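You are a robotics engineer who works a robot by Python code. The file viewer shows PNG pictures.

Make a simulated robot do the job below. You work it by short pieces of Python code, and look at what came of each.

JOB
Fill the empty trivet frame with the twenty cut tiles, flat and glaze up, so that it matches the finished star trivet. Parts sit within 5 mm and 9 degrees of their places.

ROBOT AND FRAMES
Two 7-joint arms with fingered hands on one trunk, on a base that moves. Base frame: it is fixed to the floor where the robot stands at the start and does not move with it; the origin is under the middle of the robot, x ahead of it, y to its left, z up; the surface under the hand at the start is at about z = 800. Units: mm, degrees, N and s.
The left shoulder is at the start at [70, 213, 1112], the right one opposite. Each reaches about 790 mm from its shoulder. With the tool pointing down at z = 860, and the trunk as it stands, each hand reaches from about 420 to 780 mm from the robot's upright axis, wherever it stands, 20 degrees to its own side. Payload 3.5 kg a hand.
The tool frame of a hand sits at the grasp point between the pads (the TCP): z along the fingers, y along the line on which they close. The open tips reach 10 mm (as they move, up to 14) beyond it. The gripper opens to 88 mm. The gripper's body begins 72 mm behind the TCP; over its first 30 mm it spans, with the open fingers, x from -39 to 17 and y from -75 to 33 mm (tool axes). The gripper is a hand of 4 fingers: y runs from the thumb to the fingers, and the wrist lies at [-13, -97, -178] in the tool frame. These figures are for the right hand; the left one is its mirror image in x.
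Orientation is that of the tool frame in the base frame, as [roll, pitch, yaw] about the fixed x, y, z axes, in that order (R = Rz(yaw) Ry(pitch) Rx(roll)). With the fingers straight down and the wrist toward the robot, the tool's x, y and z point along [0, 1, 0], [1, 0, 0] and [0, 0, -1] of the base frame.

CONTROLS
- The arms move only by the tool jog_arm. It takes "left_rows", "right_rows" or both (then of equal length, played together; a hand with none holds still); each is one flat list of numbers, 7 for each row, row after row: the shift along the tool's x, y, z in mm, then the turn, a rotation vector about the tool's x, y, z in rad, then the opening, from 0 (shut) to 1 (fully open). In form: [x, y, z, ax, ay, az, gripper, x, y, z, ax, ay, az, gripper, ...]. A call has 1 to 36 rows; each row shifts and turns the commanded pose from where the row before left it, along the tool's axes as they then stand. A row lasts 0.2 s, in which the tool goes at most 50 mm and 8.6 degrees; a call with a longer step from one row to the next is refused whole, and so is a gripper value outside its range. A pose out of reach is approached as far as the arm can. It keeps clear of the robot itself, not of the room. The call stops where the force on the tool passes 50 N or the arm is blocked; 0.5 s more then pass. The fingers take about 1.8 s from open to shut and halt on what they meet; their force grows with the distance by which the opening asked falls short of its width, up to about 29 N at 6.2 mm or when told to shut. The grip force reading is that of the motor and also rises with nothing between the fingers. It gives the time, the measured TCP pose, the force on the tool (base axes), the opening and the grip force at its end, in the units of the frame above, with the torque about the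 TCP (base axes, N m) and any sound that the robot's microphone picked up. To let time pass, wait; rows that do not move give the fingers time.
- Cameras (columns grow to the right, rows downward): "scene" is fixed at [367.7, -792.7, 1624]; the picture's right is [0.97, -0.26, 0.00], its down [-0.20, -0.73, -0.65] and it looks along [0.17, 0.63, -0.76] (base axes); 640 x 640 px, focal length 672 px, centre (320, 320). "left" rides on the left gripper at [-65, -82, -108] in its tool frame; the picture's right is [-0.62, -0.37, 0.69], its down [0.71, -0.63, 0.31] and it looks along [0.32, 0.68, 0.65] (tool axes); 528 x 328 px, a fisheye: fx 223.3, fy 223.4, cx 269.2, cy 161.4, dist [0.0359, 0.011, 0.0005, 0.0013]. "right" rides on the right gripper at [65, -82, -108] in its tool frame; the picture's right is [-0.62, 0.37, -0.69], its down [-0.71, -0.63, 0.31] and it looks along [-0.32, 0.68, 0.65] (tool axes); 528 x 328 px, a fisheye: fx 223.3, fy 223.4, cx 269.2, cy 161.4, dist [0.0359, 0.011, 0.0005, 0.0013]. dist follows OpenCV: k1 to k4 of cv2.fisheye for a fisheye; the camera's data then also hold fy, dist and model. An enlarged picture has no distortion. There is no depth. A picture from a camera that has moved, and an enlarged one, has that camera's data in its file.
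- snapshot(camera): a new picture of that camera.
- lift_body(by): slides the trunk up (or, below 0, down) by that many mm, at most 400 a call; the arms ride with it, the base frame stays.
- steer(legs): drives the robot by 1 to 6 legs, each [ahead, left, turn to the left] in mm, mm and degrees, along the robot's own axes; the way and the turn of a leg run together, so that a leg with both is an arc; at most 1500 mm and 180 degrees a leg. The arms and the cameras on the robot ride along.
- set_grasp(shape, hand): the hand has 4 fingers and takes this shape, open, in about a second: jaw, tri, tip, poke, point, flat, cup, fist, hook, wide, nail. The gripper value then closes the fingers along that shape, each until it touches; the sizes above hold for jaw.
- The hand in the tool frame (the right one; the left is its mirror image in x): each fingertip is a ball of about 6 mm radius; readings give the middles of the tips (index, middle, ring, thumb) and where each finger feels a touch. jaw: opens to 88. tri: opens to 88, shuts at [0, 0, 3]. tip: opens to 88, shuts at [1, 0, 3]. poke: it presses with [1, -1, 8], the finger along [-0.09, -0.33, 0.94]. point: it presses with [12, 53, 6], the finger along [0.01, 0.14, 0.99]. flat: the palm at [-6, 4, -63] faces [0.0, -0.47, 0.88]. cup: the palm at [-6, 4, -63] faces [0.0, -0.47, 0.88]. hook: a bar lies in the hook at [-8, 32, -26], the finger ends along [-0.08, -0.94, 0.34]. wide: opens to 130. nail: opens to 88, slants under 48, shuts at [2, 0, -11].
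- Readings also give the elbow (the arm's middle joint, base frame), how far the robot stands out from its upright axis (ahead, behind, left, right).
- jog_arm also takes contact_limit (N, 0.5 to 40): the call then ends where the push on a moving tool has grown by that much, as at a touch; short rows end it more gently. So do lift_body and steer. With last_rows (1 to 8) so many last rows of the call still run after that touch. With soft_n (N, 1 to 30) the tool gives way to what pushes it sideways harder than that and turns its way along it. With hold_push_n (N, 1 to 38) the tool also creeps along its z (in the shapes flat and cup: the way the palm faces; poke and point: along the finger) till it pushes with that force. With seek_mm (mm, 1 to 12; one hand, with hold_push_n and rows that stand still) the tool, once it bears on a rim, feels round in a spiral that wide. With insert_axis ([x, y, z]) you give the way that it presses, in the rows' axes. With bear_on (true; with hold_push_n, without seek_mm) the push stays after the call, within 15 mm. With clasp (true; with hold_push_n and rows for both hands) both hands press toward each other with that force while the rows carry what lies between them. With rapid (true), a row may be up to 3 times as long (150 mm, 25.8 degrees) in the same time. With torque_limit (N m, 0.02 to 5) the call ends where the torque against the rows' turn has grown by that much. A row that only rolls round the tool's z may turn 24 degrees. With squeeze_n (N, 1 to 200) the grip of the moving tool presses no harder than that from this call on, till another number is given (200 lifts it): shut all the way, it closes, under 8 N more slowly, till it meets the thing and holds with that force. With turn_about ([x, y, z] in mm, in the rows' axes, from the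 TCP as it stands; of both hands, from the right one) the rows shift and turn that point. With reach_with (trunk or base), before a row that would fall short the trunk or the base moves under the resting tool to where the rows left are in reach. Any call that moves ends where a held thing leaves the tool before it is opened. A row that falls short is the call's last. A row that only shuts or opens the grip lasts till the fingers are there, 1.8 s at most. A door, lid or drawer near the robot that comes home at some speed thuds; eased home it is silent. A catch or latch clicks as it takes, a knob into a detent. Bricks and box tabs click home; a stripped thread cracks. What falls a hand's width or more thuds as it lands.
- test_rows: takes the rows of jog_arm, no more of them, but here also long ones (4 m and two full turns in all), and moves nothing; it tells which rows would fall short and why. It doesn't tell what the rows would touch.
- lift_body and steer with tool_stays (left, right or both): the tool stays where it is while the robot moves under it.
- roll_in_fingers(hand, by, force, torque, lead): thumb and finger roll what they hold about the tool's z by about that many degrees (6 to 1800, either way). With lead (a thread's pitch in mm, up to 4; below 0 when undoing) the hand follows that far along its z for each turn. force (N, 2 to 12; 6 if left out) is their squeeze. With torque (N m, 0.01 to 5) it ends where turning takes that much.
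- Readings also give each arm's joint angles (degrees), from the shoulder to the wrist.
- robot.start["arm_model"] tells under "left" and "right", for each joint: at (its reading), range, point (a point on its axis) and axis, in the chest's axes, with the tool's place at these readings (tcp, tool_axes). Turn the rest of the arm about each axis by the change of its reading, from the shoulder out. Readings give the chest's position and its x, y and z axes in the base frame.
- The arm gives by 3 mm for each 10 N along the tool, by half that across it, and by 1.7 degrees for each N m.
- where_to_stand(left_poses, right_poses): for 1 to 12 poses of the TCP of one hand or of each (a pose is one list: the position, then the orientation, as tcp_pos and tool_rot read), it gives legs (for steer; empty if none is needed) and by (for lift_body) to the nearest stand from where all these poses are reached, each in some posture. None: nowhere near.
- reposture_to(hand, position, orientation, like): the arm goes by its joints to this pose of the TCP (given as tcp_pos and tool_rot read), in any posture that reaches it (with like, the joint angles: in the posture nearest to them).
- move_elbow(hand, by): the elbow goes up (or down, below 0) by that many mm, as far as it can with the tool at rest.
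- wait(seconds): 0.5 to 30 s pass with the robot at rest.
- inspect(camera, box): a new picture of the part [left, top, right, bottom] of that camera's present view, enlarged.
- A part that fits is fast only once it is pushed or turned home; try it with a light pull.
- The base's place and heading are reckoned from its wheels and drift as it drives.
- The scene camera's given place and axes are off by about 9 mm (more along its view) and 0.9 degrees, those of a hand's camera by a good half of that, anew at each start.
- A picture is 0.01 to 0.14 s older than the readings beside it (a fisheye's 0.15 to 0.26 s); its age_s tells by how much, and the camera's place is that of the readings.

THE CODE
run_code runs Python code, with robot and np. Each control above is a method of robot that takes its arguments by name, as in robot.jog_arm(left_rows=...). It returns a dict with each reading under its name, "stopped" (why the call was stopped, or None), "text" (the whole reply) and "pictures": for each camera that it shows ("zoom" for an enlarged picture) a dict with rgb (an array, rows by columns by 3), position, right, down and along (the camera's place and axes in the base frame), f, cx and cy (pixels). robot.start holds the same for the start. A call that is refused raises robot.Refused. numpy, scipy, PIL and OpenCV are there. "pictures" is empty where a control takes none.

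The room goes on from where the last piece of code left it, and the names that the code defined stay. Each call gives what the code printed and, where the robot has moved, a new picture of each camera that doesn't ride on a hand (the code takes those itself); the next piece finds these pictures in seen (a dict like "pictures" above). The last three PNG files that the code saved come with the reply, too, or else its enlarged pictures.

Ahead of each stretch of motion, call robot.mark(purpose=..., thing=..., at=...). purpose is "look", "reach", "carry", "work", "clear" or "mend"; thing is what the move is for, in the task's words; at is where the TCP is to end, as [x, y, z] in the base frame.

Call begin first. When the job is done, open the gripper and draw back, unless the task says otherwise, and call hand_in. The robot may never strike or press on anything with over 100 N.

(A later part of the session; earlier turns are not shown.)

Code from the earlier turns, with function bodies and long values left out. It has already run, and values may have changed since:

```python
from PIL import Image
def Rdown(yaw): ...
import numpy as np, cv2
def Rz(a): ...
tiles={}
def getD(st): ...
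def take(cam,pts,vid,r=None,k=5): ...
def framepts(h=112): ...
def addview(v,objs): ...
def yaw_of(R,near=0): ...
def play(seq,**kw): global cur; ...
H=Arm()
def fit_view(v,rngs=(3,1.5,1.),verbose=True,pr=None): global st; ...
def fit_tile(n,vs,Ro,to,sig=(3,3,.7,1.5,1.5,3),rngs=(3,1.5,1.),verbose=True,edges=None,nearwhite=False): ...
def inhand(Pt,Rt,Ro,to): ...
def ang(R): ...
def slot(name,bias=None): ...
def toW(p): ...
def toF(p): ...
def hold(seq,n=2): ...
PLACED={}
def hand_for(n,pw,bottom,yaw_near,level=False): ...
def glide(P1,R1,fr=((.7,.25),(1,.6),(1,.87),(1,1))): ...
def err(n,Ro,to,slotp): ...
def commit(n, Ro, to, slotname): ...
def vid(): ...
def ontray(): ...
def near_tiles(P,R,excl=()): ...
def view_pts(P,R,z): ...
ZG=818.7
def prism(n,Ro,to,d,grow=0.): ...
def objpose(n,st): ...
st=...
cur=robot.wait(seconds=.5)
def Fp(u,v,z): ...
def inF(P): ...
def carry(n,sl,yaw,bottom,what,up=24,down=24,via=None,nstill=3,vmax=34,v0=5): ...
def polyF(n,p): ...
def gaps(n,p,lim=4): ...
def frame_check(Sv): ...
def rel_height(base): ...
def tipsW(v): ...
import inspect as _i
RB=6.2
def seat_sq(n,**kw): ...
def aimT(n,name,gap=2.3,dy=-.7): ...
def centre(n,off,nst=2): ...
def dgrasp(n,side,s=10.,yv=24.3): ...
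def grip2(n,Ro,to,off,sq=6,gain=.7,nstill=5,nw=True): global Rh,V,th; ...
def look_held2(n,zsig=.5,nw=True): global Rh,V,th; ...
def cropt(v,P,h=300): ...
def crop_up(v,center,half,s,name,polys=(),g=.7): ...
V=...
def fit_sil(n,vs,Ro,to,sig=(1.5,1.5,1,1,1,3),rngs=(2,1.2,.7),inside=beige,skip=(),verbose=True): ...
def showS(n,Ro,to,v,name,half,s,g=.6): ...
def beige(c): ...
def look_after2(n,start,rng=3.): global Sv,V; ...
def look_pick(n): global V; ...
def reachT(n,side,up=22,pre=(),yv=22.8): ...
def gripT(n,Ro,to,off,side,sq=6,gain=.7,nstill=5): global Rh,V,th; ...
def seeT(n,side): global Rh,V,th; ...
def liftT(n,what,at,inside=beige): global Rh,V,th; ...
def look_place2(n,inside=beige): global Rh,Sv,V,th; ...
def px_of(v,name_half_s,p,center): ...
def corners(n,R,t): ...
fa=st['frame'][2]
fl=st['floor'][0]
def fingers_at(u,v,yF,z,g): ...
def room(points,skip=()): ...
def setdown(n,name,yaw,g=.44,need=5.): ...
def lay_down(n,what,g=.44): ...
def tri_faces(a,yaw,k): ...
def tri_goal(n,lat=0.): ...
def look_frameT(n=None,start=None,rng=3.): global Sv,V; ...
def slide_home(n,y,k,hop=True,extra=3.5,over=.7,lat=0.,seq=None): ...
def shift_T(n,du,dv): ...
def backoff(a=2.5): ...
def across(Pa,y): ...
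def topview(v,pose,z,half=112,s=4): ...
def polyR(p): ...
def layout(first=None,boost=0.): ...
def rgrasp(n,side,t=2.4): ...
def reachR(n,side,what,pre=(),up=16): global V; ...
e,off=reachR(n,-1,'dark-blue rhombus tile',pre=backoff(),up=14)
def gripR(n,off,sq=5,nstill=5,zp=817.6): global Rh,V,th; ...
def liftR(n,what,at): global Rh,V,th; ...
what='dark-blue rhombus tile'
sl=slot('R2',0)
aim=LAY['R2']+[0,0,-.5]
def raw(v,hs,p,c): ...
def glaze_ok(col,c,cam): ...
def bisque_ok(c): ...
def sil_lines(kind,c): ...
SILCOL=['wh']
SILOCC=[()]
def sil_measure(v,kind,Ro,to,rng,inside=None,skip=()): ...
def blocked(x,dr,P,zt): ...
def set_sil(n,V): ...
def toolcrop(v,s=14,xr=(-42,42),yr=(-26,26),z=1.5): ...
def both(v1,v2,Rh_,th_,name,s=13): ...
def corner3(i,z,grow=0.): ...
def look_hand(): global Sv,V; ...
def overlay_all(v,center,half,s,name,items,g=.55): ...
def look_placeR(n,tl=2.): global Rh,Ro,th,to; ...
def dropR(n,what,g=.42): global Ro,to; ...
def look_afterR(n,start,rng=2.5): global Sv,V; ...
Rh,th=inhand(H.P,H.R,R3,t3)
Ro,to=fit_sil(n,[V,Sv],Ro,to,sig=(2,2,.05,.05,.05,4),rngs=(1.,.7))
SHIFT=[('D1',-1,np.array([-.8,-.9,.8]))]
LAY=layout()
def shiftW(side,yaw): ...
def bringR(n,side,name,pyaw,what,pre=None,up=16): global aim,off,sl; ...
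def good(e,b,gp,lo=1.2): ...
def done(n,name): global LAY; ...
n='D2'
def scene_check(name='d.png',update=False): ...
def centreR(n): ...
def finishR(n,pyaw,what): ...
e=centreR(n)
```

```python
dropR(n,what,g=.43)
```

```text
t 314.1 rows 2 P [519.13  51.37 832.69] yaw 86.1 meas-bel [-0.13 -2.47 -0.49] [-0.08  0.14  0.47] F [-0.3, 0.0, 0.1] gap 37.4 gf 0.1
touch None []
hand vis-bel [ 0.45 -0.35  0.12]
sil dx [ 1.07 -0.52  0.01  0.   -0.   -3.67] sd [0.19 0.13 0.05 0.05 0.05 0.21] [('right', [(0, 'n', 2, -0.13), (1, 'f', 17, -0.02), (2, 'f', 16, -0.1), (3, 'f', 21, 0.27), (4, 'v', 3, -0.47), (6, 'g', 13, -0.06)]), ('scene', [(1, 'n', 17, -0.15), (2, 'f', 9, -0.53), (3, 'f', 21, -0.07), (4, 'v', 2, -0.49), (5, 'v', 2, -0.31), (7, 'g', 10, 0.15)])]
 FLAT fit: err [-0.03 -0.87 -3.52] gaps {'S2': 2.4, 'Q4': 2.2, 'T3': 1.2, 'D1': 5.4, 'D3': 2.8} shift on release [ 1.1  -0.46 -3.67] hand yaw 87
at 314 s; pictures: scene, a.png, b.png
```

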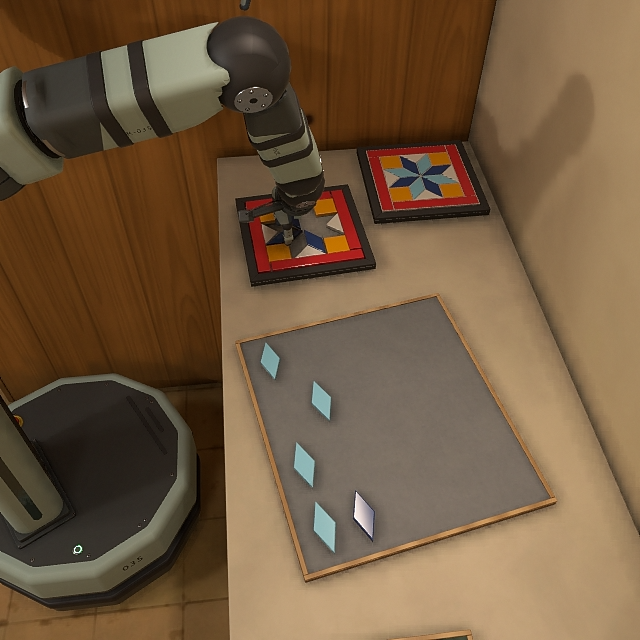

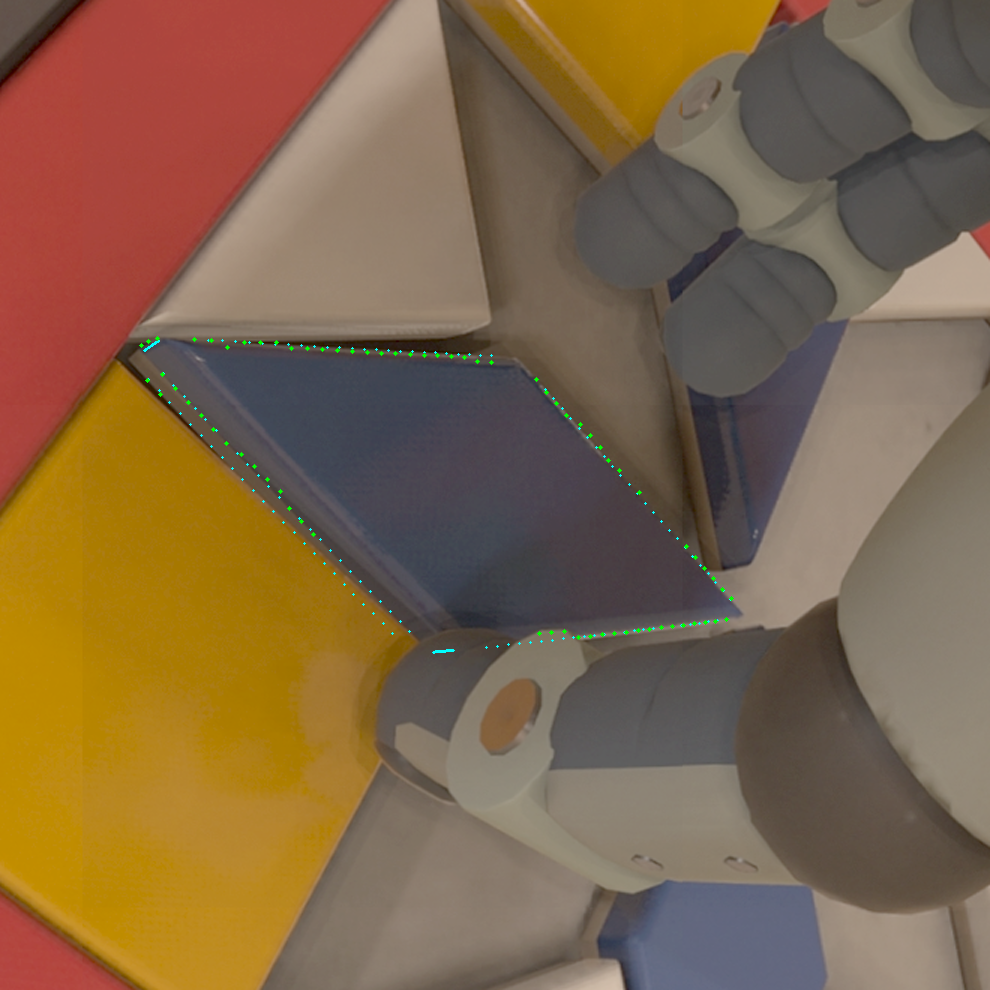

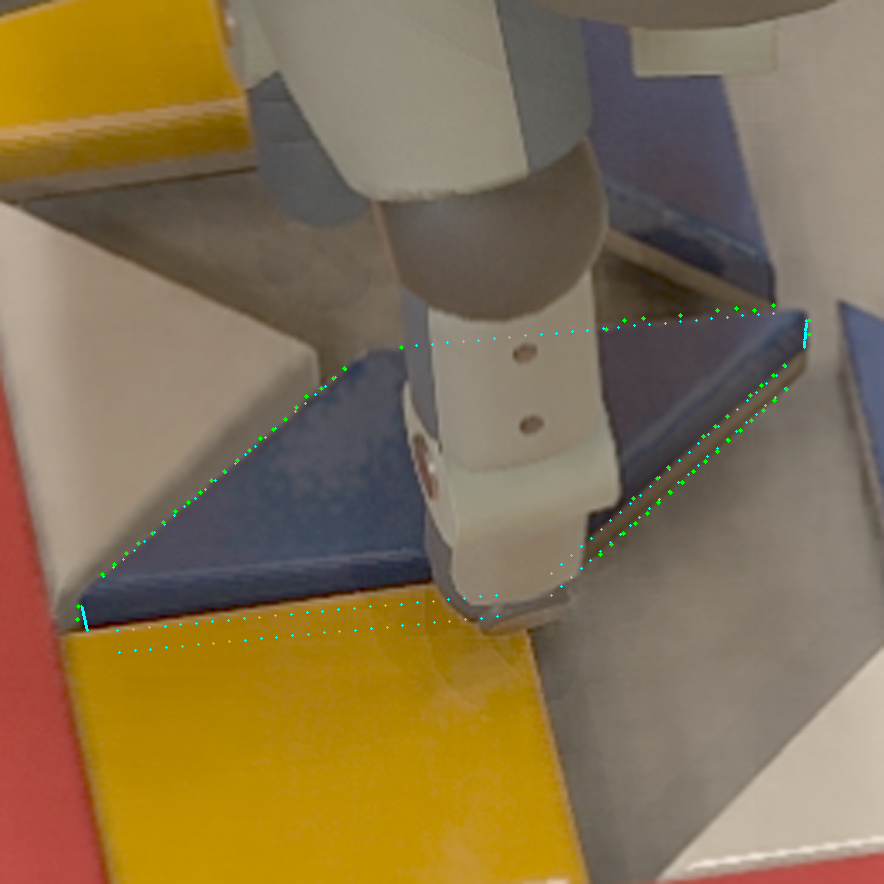

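```python
done('D2','R4')
for m in ('D1','D3','D2'): print(m,err(m,*objpose(m,st),slot(PLACED[m],0)))
def plot_plan(name,extra=(),tips=(),s=7,half=78):
    im=np.full((2*half*s,2*half*s,3),90,np.uint8); T=lambda P:np.c_[(half-P[:,1])*s,(half-P[:,0])*s].round().astype(np.int32)
    cols={'red':(190,50,50),'yel':(220,160,0),'wh':(225,215,200),'db':(50,60,130),'lb':(140,200,200)}
    for m in PLACED: cv2.fillPoly(im,[T(polyF(m,toF(st[m])))],cols[tiles[m]['col']])
    for p in extra: cv2.polylines(im,[T(polyR(p))],True,(0,255,0),1)
    for q in tips: cv2.circle(im,tuple(int(a) for a in T(np.array([q[:2]]))[0]),int(RB*s),(255,0,255),1)
    Image.fromarray(im).save(name)
plot_plan('a.png',LAY.values(),[inF(p) for p in tipsW(V)])
```

```text
('D2', -1, array([-1.1 , -0.45, -3.67]))
least gap 1.26
R0 [ 0.41  0.97 -0.19] {'S1': 2.8, 'Q1': 2.5, 'T4': 1.9}
R1 [-0.43  0.85 -0.19] {'S4': 2.4, 'T2': 2.1, 'D1': 2.4}
R3 [-1.44 -0.02 -0.57] {'S2': 1.9, 'Q2': 3.0, 'T3': 2.1, 'D1': 1.5, 'D2': 1.8}
R5 [-0.17 -1.96 -2.44] {'S3': 1.7, 'Q4': 1.9, 'T1': 1.9, 'D3': 1.4, 'D2': 1.3}
R7 [ 1.02 -0.35 -0.88] {'S1': 2.5, 'Q3': 2.6, 'T4': 2.3, 'D3': 1.9}
D1 [-1.66  0.63 -0.23]
D3 [ 0.63 -1.44 -1.47]
D2 [-0.03 -0.87 -3.52]
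at 314 s; pictures: a.png
```

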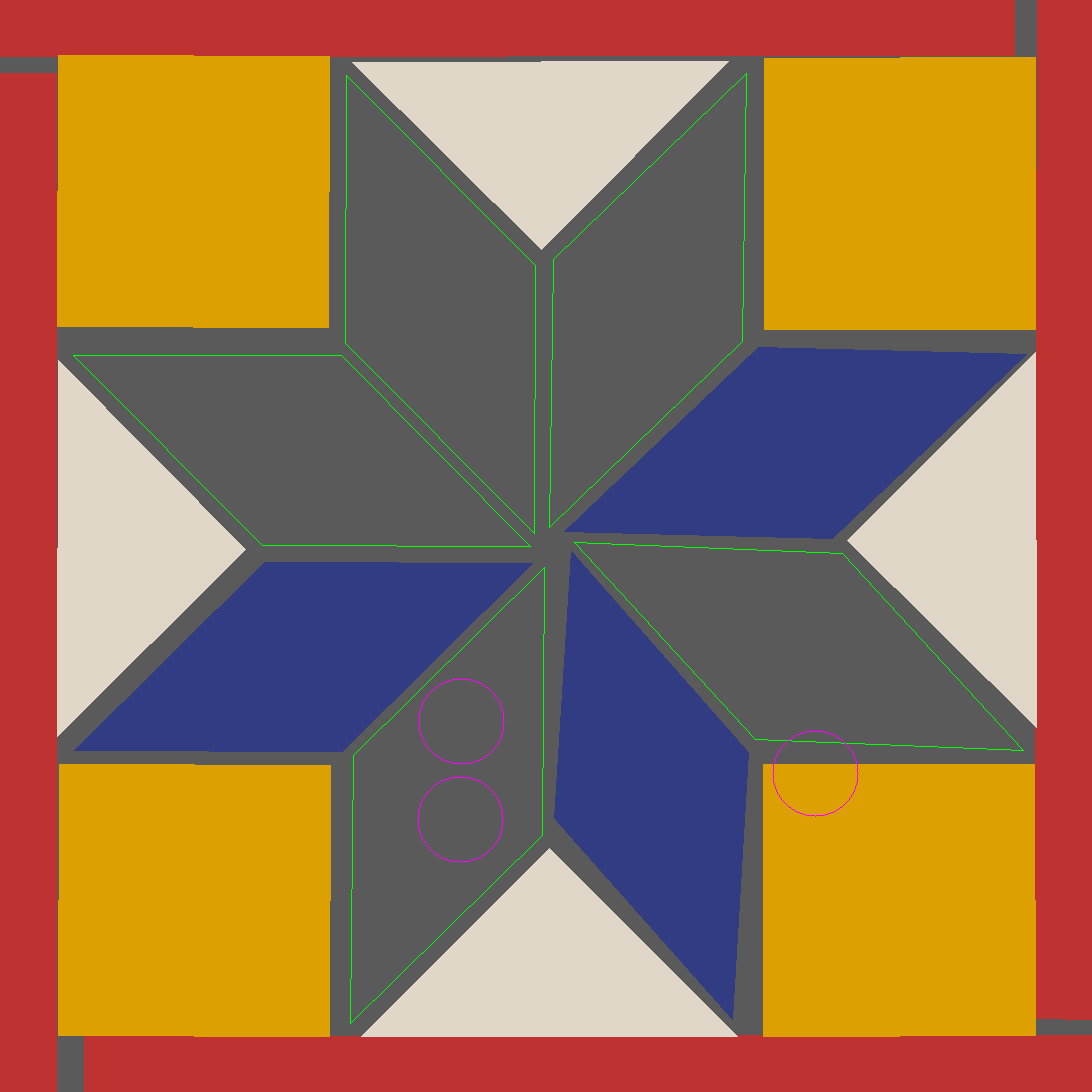

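```python
st['Q1']=toW(np.array([49.5,50.5,-.2])); LAY=layout()
def shiftW(side,yaw,turn=112.7):
    s=np.mean([a[2] for a in SHIFT],0)*.9
    return np.r_[(Rz(-fa)@Rdown(yaw)@np.r_[s[:2],0])[:2],np.clip(-1.4-1.1*(turn-112.7),-3,.5)]
def bringR(n,side,name,pyaw,what,pre=None,up=16):
    global aim,sl,off
    sl=slot(name,0); aim=LAY[name]-shiftW(side,pyaw); H.side=side; H.slot=name
    res_=reachR(n,side,what,pre=[(H.P+[0,0,4],H.R,H.g)] if pre is None else pre,up=up)
    if res_ is None: return False
    e,off=res_
    if cur['stopped'] or np.abs(e[:2]-off).max()>4 or not 817.3<H.P[2]<824.5: print('CHECK the pick'); showS(n,*objpose(n,st),V,'a.png',400,1.3); return False
    if abs(e[0]-off[0])>1.8 or abs(e[1]-off[1])>2.5 or H.P[2]>822:
        e=centreR(n)
        if np.abs(e[:2]-off).max()>2.2: print('CHECK the pick'); return False
    return finishR(n,pyaw,what)
def reaim():
    global aim
    aim=LAY[H.slot]-shiftW(H.side,H.y,(ang(Ro)-H.y)%180)
    e=err(n,Ro,to,aim); p=toF(np.r_[to[:2],ang(Ro)])
    print(' to aim',e,'gaps now',gaps(n,p,4),'expected after the drop',gaps(n,p+shiftW(H.side,H.y,(ang(Ro)-H.y)%180),4)); return e
def finishR(n,pyaw,what):
    global aim
    if not gripR(n,off): print('STOP at the grip'); return False
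    if not liftR(n,what,np.r_[toW(aim)[:2],831]): print('STOP after the lift'); return False
    aim=LAY[H.slot]-shiftW(H.side,pyaw,(ang(H.R@Rh)-H.y)%180)
    r=carry(n,aim,pyaw,rel_height(8)+1.6,what,up=15,down=20,vmax=32)
    if not r or r['stopped']: print('STOP in the carry'); return False
    H.last=look_placeR(n); reaim(); return True
n='D4'; print(bringR(n,-1,'R0',87,what))
```

```text
least gap 1.26
t 319.4 rows 25 P [ 505.81 -472.56  819.6 ] yaw -20.5 meas-bel [-2.91  0.56  3.3 ] [-0.09  0.04 -0.09] F [-0.2, -0.6, 0.0] gap 37.7 gf 0.0
touch None
R179 216 mad 0.06 out 0.00
view R179 [ 0.34  0.01  1.04  0.   -0.01  0.05] sd [0.07 0.12 0.15 0.12 0.12 0.05] {'L3': 76, 'L4': 69, 'D4': 71}
vis-bel [-2.38  0.07  4.61]
tile in tool [3.19 1.44 7.4 ] wanted [ 2.4 -0.8] z 824.2103428499028
t 320.0 rows 3 P [ 505.45 -472.55  819.2 ] yaw -20.5 meas-bel [ 0.05 -1.05 -1.6 ] [-0.09  0.04 -0.09] F [0.2, 0.8, -0.2] gap 37.7 gf 0.1
tile in tool [ 2.67 -0.49  1.8 ] z 818.6040742590844
t 321.9 rows 6 P [ 505.42 -472.71  817.6 ] yaw -20.5 meas-bel [-0.72  0.41  0.7 ] [-0.13 -0.06 -0.09] F [-1.0, 0.7, 4.0] gap 21.2 gf 4.6
tips [[7.2, 15.4, 3.4], [-6.6, 14.7, 3.4], [-20.9, -5.8, -50.3], [0.5, -21.3, 3.3]] touch [[7.4, 12.4, 6.1], [-7.9, 10.6, 3.8], None, [0.5, -18.1, 3.9]] Fmean [-0.86, 0.45, 4.36]
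vis-bel [0.57 0.88 0.85] points 142
tile D4 dx [-1.97  0.98 -0.03  0.28  0.06  0.78] sd [0.1  0.17 0.15 0.36 0.47 0.23] [[(0, 20, 0.03), (1, 11, 0.08), (2, 15, 0.06), (3, 25, 0.02)]]
moved [-1.97  0.98] 0.78
IN HAND [ 1.88 -2.91  1.68] turn 113.31
t 324.2 rows 7 P [ 505.42 -472.71  828.6 ] yaw -20.5 meas-bel [ 0.08  2.21 -0.5 ] [-0.09  0.04 -0.09] F [-0.5, 0.3, 0.2] gap 20.7 gf 5.0
[[7.2, 15.4, 3.4], [-7.5, 15.8, 3.6], [-20.8, -5.0, -52.8], [0.5, -21.3, 3.3]] [[6.9, 10.8, 4.2], [-6.8, 11.8, 2.0], None, [0.5, -16.4, 3.2]]
vis-bel [ 0.79  0.45 -0.74]
tile D4 dx [ 0.25 -0.03 -0.08  0.68  0.47 -0.14] sd [0.2  0.27 0.37 0.57 1.08 0.3 ] [[(0, 19, 0.01), (1, 11, 0.03), (2, 16, 0.03), (3, 25, 0.0)]]
IN HAND [ 1.94 -2.66  1.76] turn 113.17 tilt [0.98 0.59] clear 9.3
t 329.4 rows 26 P [588.84  78.77 833.34] yaw 88.1 meas-bel [-1.34 -0.57  2.96] [ 0.1  -0.1  -0.14] F [-0.5, 0.3, 0.6] gap 19.6 gf 5.1
touch [[7.3, 10.8, 2.6], [-8.5, 11.0, 2.9], None, [-1.5, -15.8, 3.1]] q [105.1, 21.5, 10.7, 78.7, -22.6, -19.9, -75.5] elbow [449.0, -123.6, 1246.8]
vis-bel [-1.08  0.84  3.31] TCP over floor 23.8
sil dx [ 0.36  0.16 -0.13 -0.31 -1.01  0.67] sd [0.19 0.24 0.3  1.14 0.89 0.48] [('right', [(0, 'n', 17, 0.01), (1, 'f', 3, 0.25), (2, 'f', 2, -0.47), (3, 'f', 20, -0.29), (4, 'v', 2, -1.01), (6, 'g', 16, -0.12)]), ('scene', [(0, 'n', 16, 0.11), (1, 'n', 14, -0.14), (2, 'f', 3, -0.6), (3, 'f', 20, 0.35), (4, 'v', 3, -0.04), (6, 'g', 16, -0.01)])]
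 err [-0.78  0.97  0.62] bottom 13.91 tilt [-0.99 -0.3 ] in hand [ 1.59 -2.5   1.89] turn 113.8 {'S1': 5.1, 'Q1': -0.4, 'T4': 4.2, 'D1': 3.2, 'D3': 4.4, 'D2': 5.4}
 to aim [-0.77  0.99 -0.11] gaps now {'Q1': -0.4, 'D1': 3.2} expected after the drop {'S1': 3.5, 'Q1': 1.5, 'T4': 3.1, 'D1': 3.4}
True
at 329 s; pictures: scene, c.png, a.png, b.png
```

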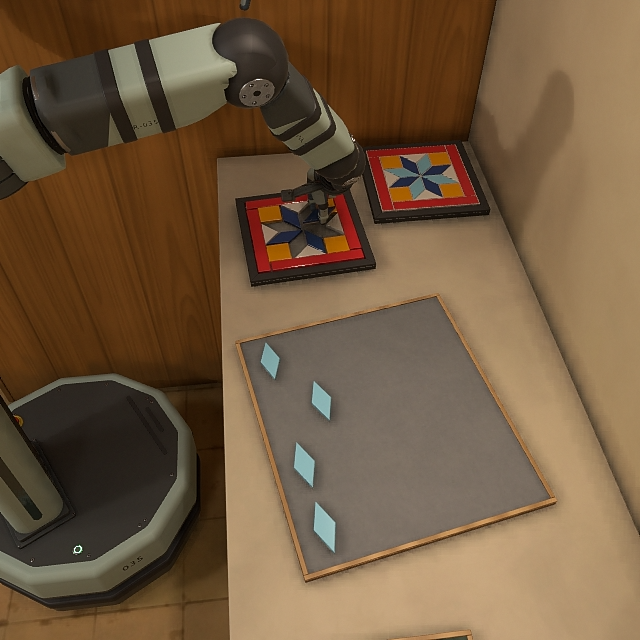

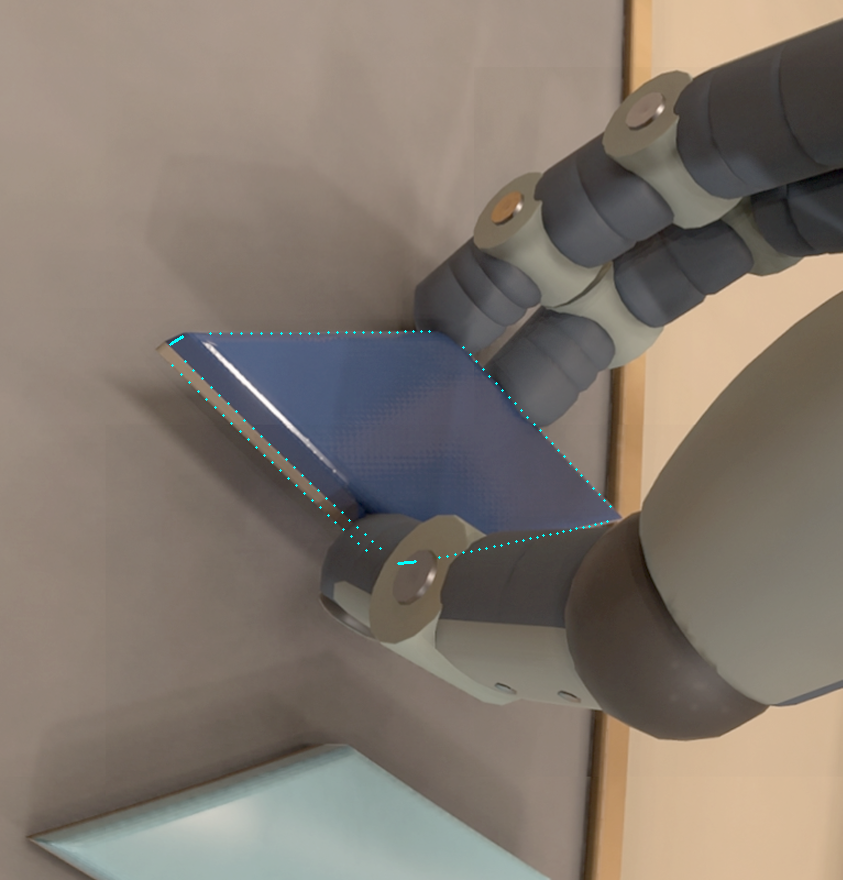

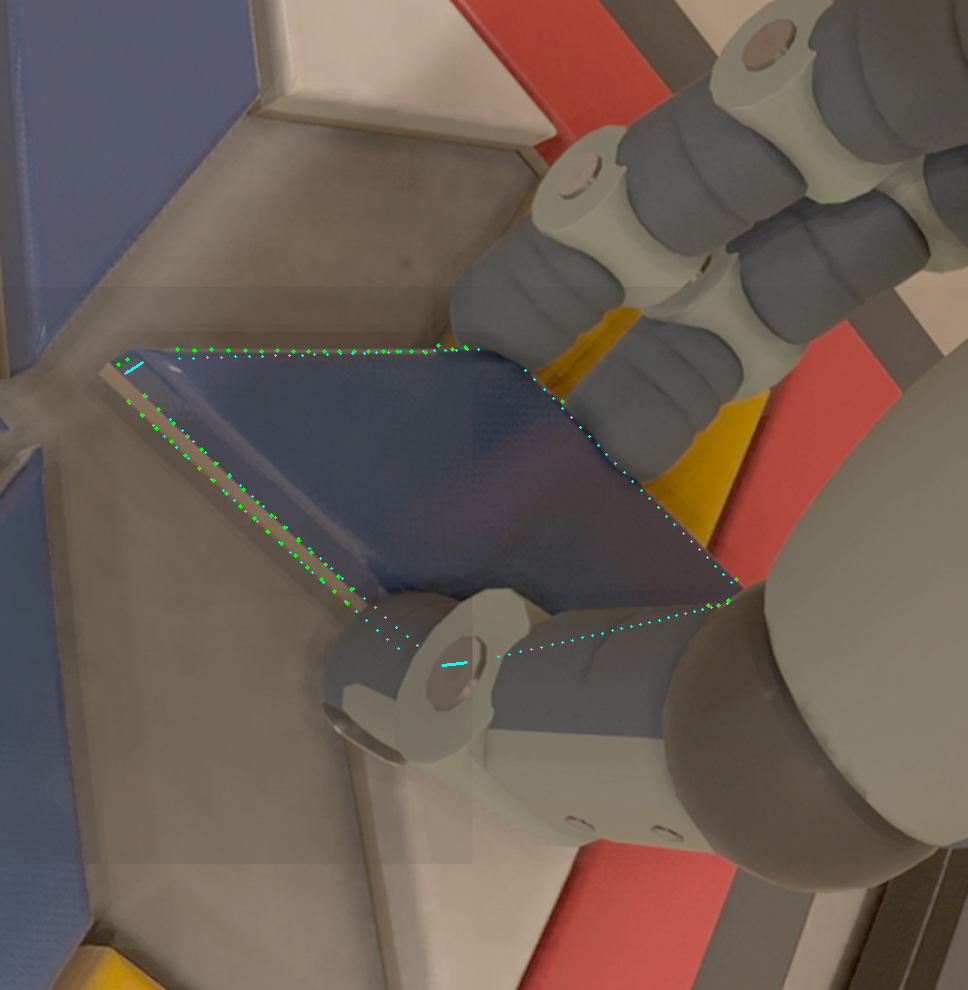

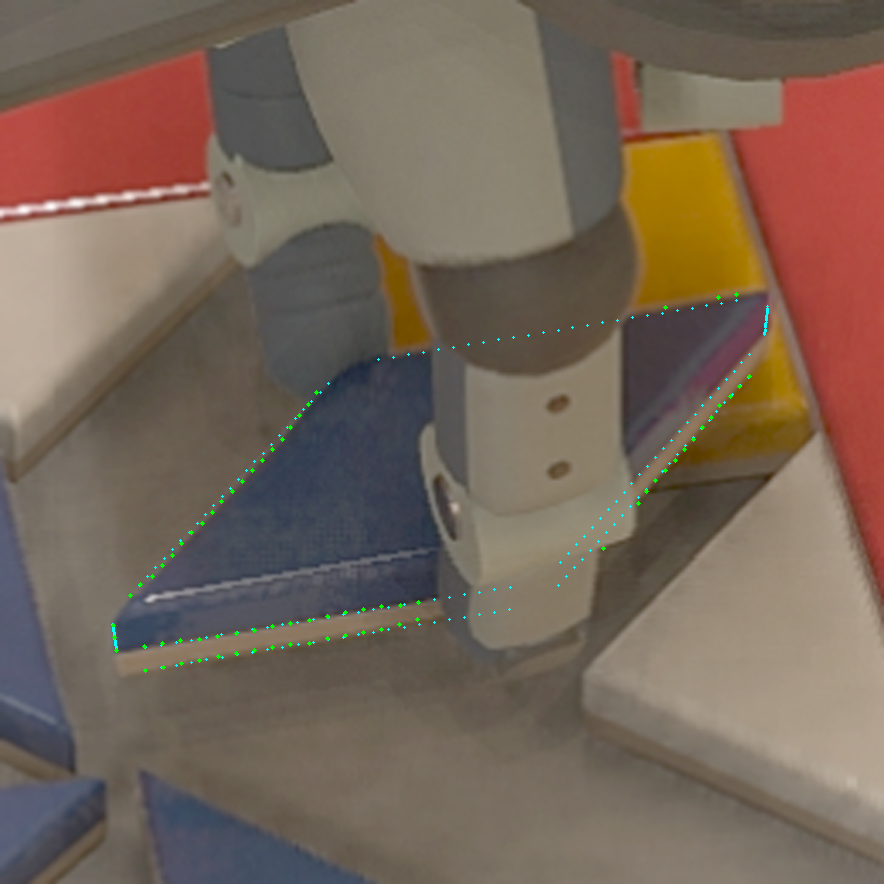

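```python
def reaim(k=.7):
    global aim
    s=shiftW(H.side,H.y,(ang(Ro)-H.y)%180); aim=LAY[H.slot]-k*s
    e=err(n,Ro,to,aim); p=toF(np.r_[to[:2],ang(Ro)]); g0,g1=gaps(n,p,5),gaps(n,p+s,5)
    print(' to aim',e,'gaps now',g0,'expected after the drop',g1); return e,min(g0.values()),min(g1.values())
def settleR(n,what,maxtrim=2,lo0=.2,lo1=1.1,tol=(.9,.9,1.1)):
    for i in range(maxtrim+1):
        e,g0,g1=reaim(); z=H.P[2]-fl
        if g0>=lo0 and g1>=lo1 and (np.abs(e)<=tol).all() and 18.0<z<20.1: dropR(n,what,g=.44); return True
        if i==maxtrim: print('NOT released'); return False
        P1,R1,y1=hand_for(n,toW(aim),9.,H.y); P1[2]=fl+19.1; P1=H.P+(P1-H.P)*[.85,.85,1]
        if abs(e[2])<.5: R1=H.R
        print('trim',P1-H.P); dz=P1[2]-H.P[2]
        fr=((.7,.55),(1,1)) if dz<-2 else ((.35,1),(1,1)) if dz>.8 else ((1,1),)
        r=play(hold(glide(P1,R1,fr),2))
        if r['stopped']: return False
        look_placeR(n)
print(settleR(n,what))
```

```text
to aim [-1.03  1.15  0.68] gaps now {'Q1': -0.4, 'T4': 4.2, 'D1': 3.2, 'D3': 4.4} expected after the drop {'S1': 3.5, 'Q1': 1.5, 'T4': 3.1, 'D1': 3.4}
trim [ 0.85 -1.03 -4.71]
t 330.3 rows 4 P [588.61  78.58 831.94] yaw 87.4 meas-bel [ 0.59  0.22 -0.54] [-0.2  -0.09  0.08] F [0.0, -1.4, -0.4] gap 18.0 gf 5.3
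vis-bel [ 0.16  0.63 -1.37] TCP over floor 17.7
sil dx [ 0.07 -0.44  0.18  0.06  0.29  0.53] sd [0.19 0.23 0.28 1.11 0.84 0.46] [('right', [(0, 'n', 17, -0.0), (1, 'f', 3, 0.19), (2, 'f', 2, -0.14), (3, 'f', 20, 0.04), (4, 'v', 3, -0.76), (6, 'g', 16, -0.06)]), ('scene', [(0, 'n', 16, 0.13), (1, 'n', 18, 0.02), (2, 'f', 1, -0.38), (3, 'f', 20, 0.03), (4, 'v', 3, -0.45), (5, 'v', 1, 1.01), (6, 'g', 15, -0.0)])]
 err [0.06 0.36 0.65] bottom 8.03 tilt [-1.43  0.2 ] in hand [ 1.5  -2.93  1.71] turn 114.4 {'S1': 4.0, 'Q1': 0.4, 'T4': 2.9, 'D1': 4.3, 'D3': 3.6, 'D2': 4.7}
 to aim [0.06 0.35 0.4 ] gaps now {'S1': 4.0, 'Q1': 0.4, 'T4': 2.9, 'D1': 4.3, 'D3': 3.6, 'D2': 4.7} expected after the drop {'S1': 2.4, 'Q1': 2.3, 'T4': 1.5, 'D1': 4.4, 'D3': 4.7}
trim [-0.05 -0.32  1.37]
t 331.2 rows 4 P [588.73  78.9  831.94] yaw 87.5 meas-bel [0.27 0.1  0.16] [ 0.08 -0.19 -0.03] F [0.6, 0.0, -1.0] gap 18.3 gf 5.1
vis-bel [ 0.59 -0.54  0.26] TCP over floor 19.4
sil dx [-0.23 -0.01  0.3   0.01 -0.05 -1.16] sd [0.18 0.27 0.34 1.11 0.96 0.63] [('right', [(0, 'n', 17, -0.0), (2, 'f', 2, -0.14), (3, 'f', 20, 0.02), (4, 'v', 3, -0.69), (6, 'g', 16, -0.06)]), ('scene', [(0, 'n', 16, 0.14), (1, 'n', 18, -0.08), (2, 'f', 2, -0.33), (3, 'f', 20, 0.04), (4, 'v', 2, -0.52), (5, 'v', 1, 0.6), (6, 'g', 16, 0.0)])]
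 err [ 0.42 -0.5  -0.76] bottom 9.97 tilt [-1.4   0.17] in hand [ 1.73 -2.96  1.41] turn 113.2 {'S1': 3.3, 'Q1': 1.9, 'T4': 2.2, 'D1': 4.3, 'D3': 3.4, 'D2': 4.5}
 to aim [ 0.42 -0.5  -0.02] gaps now {'S1': 3.3, 'Q1': 1.9, 'T4': 2.2, 'D1': 4.3, 'D3': 3.4, 'D2': 4.5} expected after the drop {'S1': 2.0, 'Q1': 3.1, 'T4': 0.6, 'D1': 4.7, 'D3': 3.9}
NOT released
False
at 331 s; pictures: scene, a.png, b.png
```

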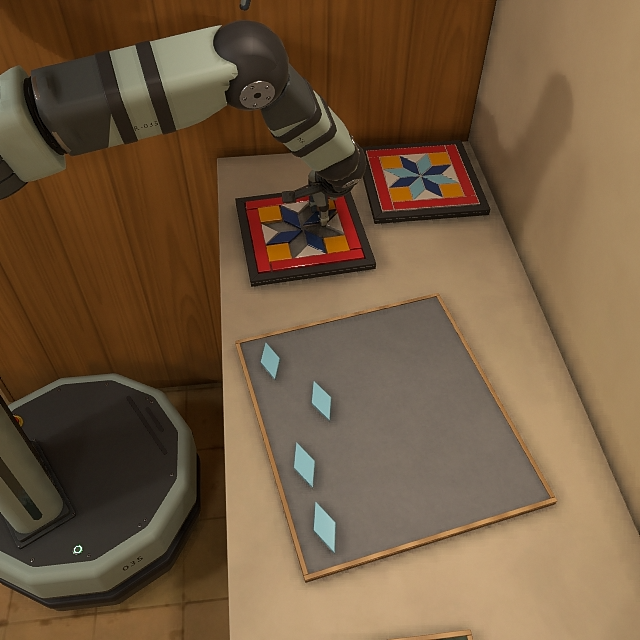

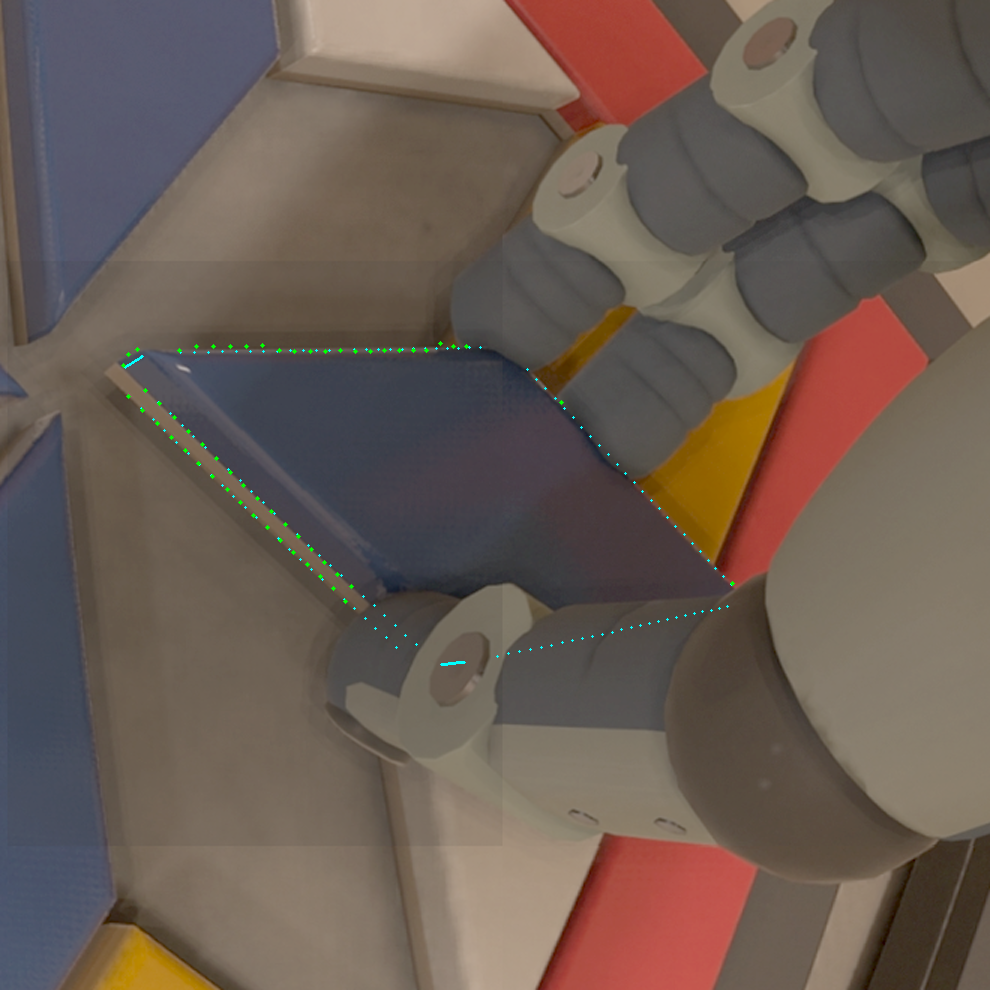

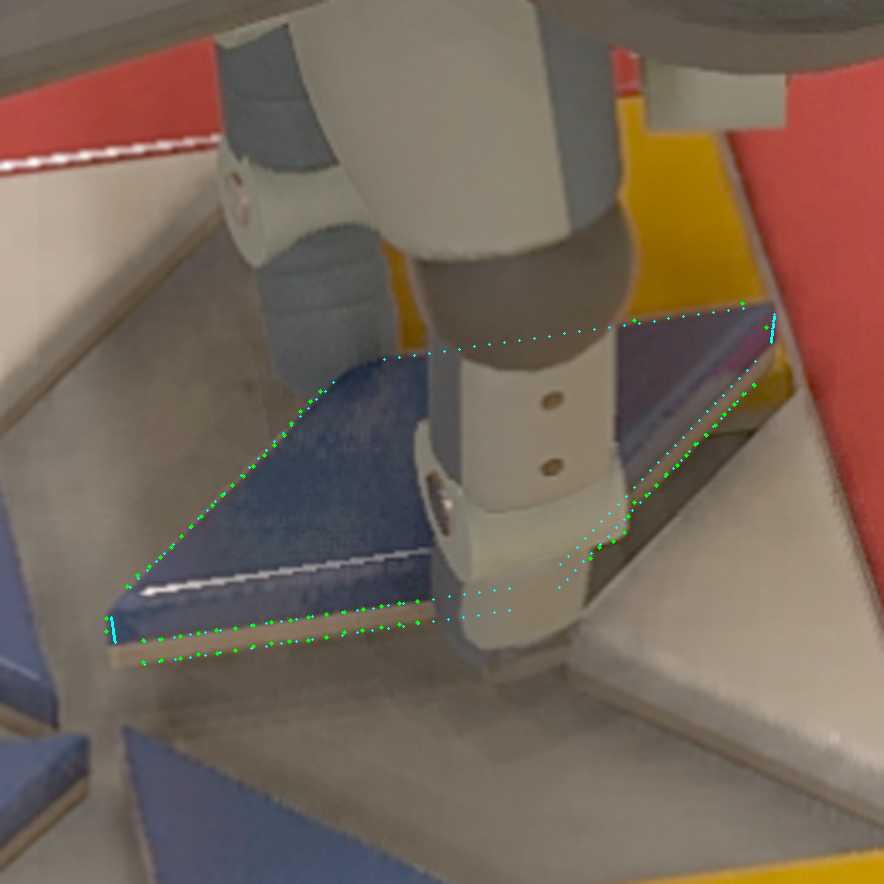

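```python
dropR(n,what,g=.45)
```

```text
t 332.8 rows 2 P [589.32  78.36 832.2 ] yaw 87.5 meas-bel [-0.32  0.54 -0.1 ] [ 0.06 -0.18 -0.04] F [0.3, 0.5, 0.2] gap 39.6 gf 0.0
touch None []
hand vis-bel [-0.05  0.15  0.04]
sil dx [-0.45  1.64  0.   -0.    0.   -2.25] sd [0.15 0.1  0.05 0.05 0.05 0.23] [('right', [(0, 'n', 21, 0.07), (1, 'f', 19, 0.06), (2, 'f', 11, 0.05), (3, 'f', 21, 0.06), (4, 'v', 3, -0.7), (6, 'g', 21, -0.14)]), ('scene', [(0, 'n', 18, 0.45), (2, 'f', 1, -0.37), (3, 'f', 21, 0.08), (4, 'v', 2, -0.74), (6, 'g', 18, -0.0)])]
 FLAT fit: err [-0.34  2.48 -1.11] gaps {'S1': 3.3, 'Q1': 0.9, 'T4': 3.0, 'D1': 3.2} shift on release [-0.54  1.62 -2.25] hand yaw 88
at 333 s; pictures: scene, a.png, b.png
```

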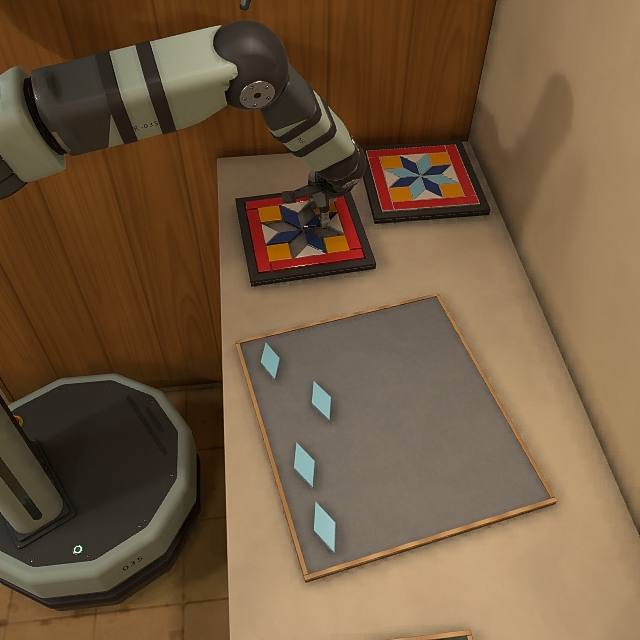

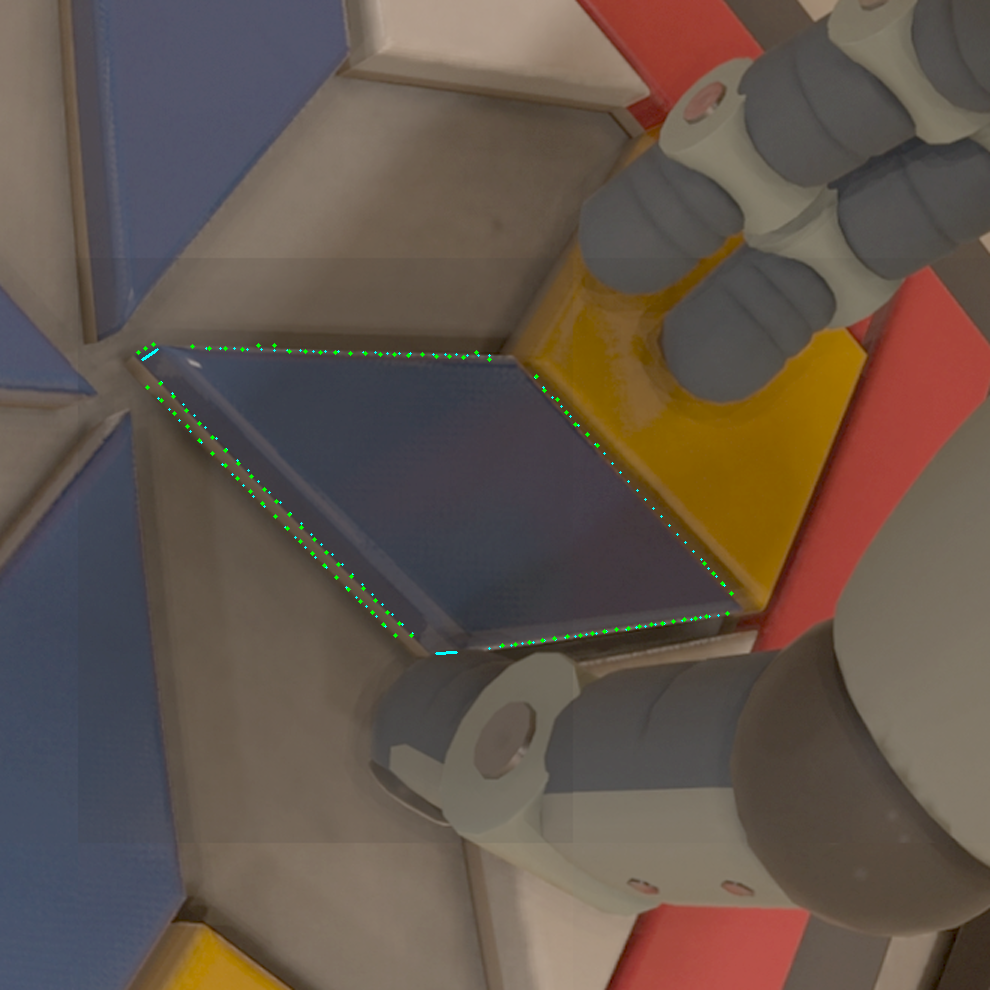

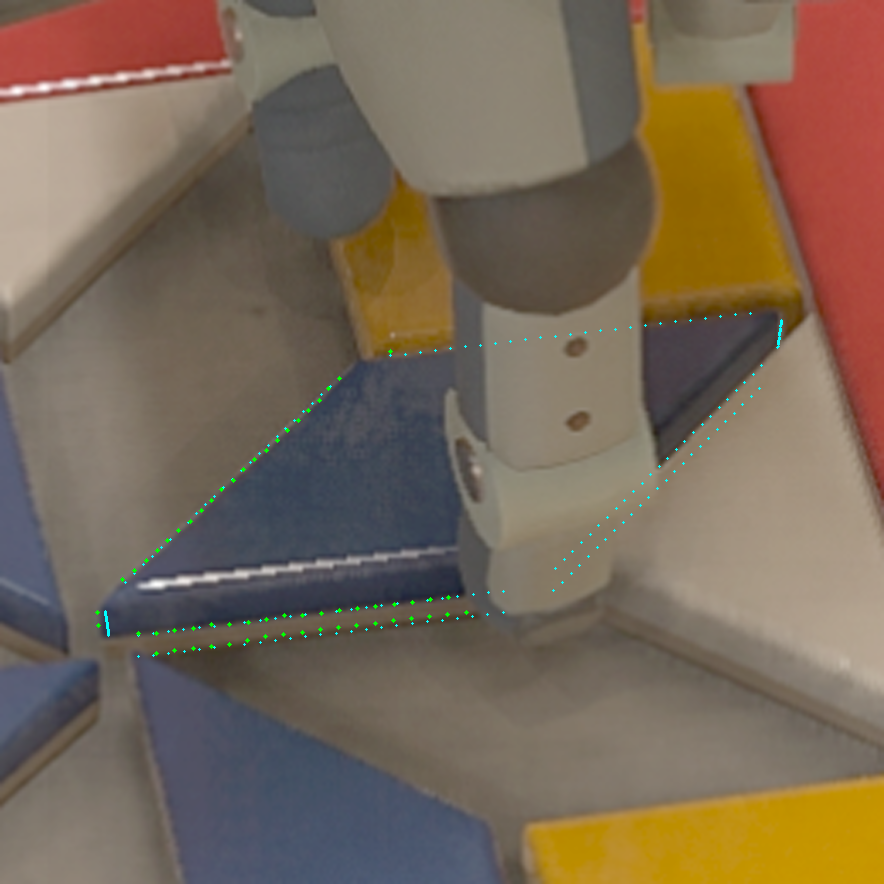

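```python
done('D4','R0'); plot_plan('a.png',LAY.values(),[inF(p) for p in tipsW(V)])
overlay_all(V,Fp(0,0,fl+8),560,1.,'b.png',[m for m in PLACED if tiles[m]['kind']!='S'],g=.6)
```

```text
('D4', -1, array([ 0.53,  1.62, -2.25]))
least gap 0.91
R1 [-0.75  1.68 -1.12] {'S4': 1.8, 'Q1': 2.6, 'T2': 1.2, 'D1': 1.6, 'D4': 0.9}
R3 [-1.42 -0.   -0.55] {'S2': 1.9, 'Q2': 3.0, 'T3': 2.1, 'D1': 1.4, 'D2': 1.8}
R5 [-0.16 -1.95 -2.42] {'S3': 1.7, 'Q4': 1.9, 'T1': 1.9, 'D3': 1.4, 'D2': 1.3}
R7 [ 0.26  0.4  -1.47] {'S1': 3.4, 'Q3': 3.0, 'T4': 2.2, 'D3': 2.2, 'D4': 3.1}
at 333 s; pictures: a.png, b.png
```

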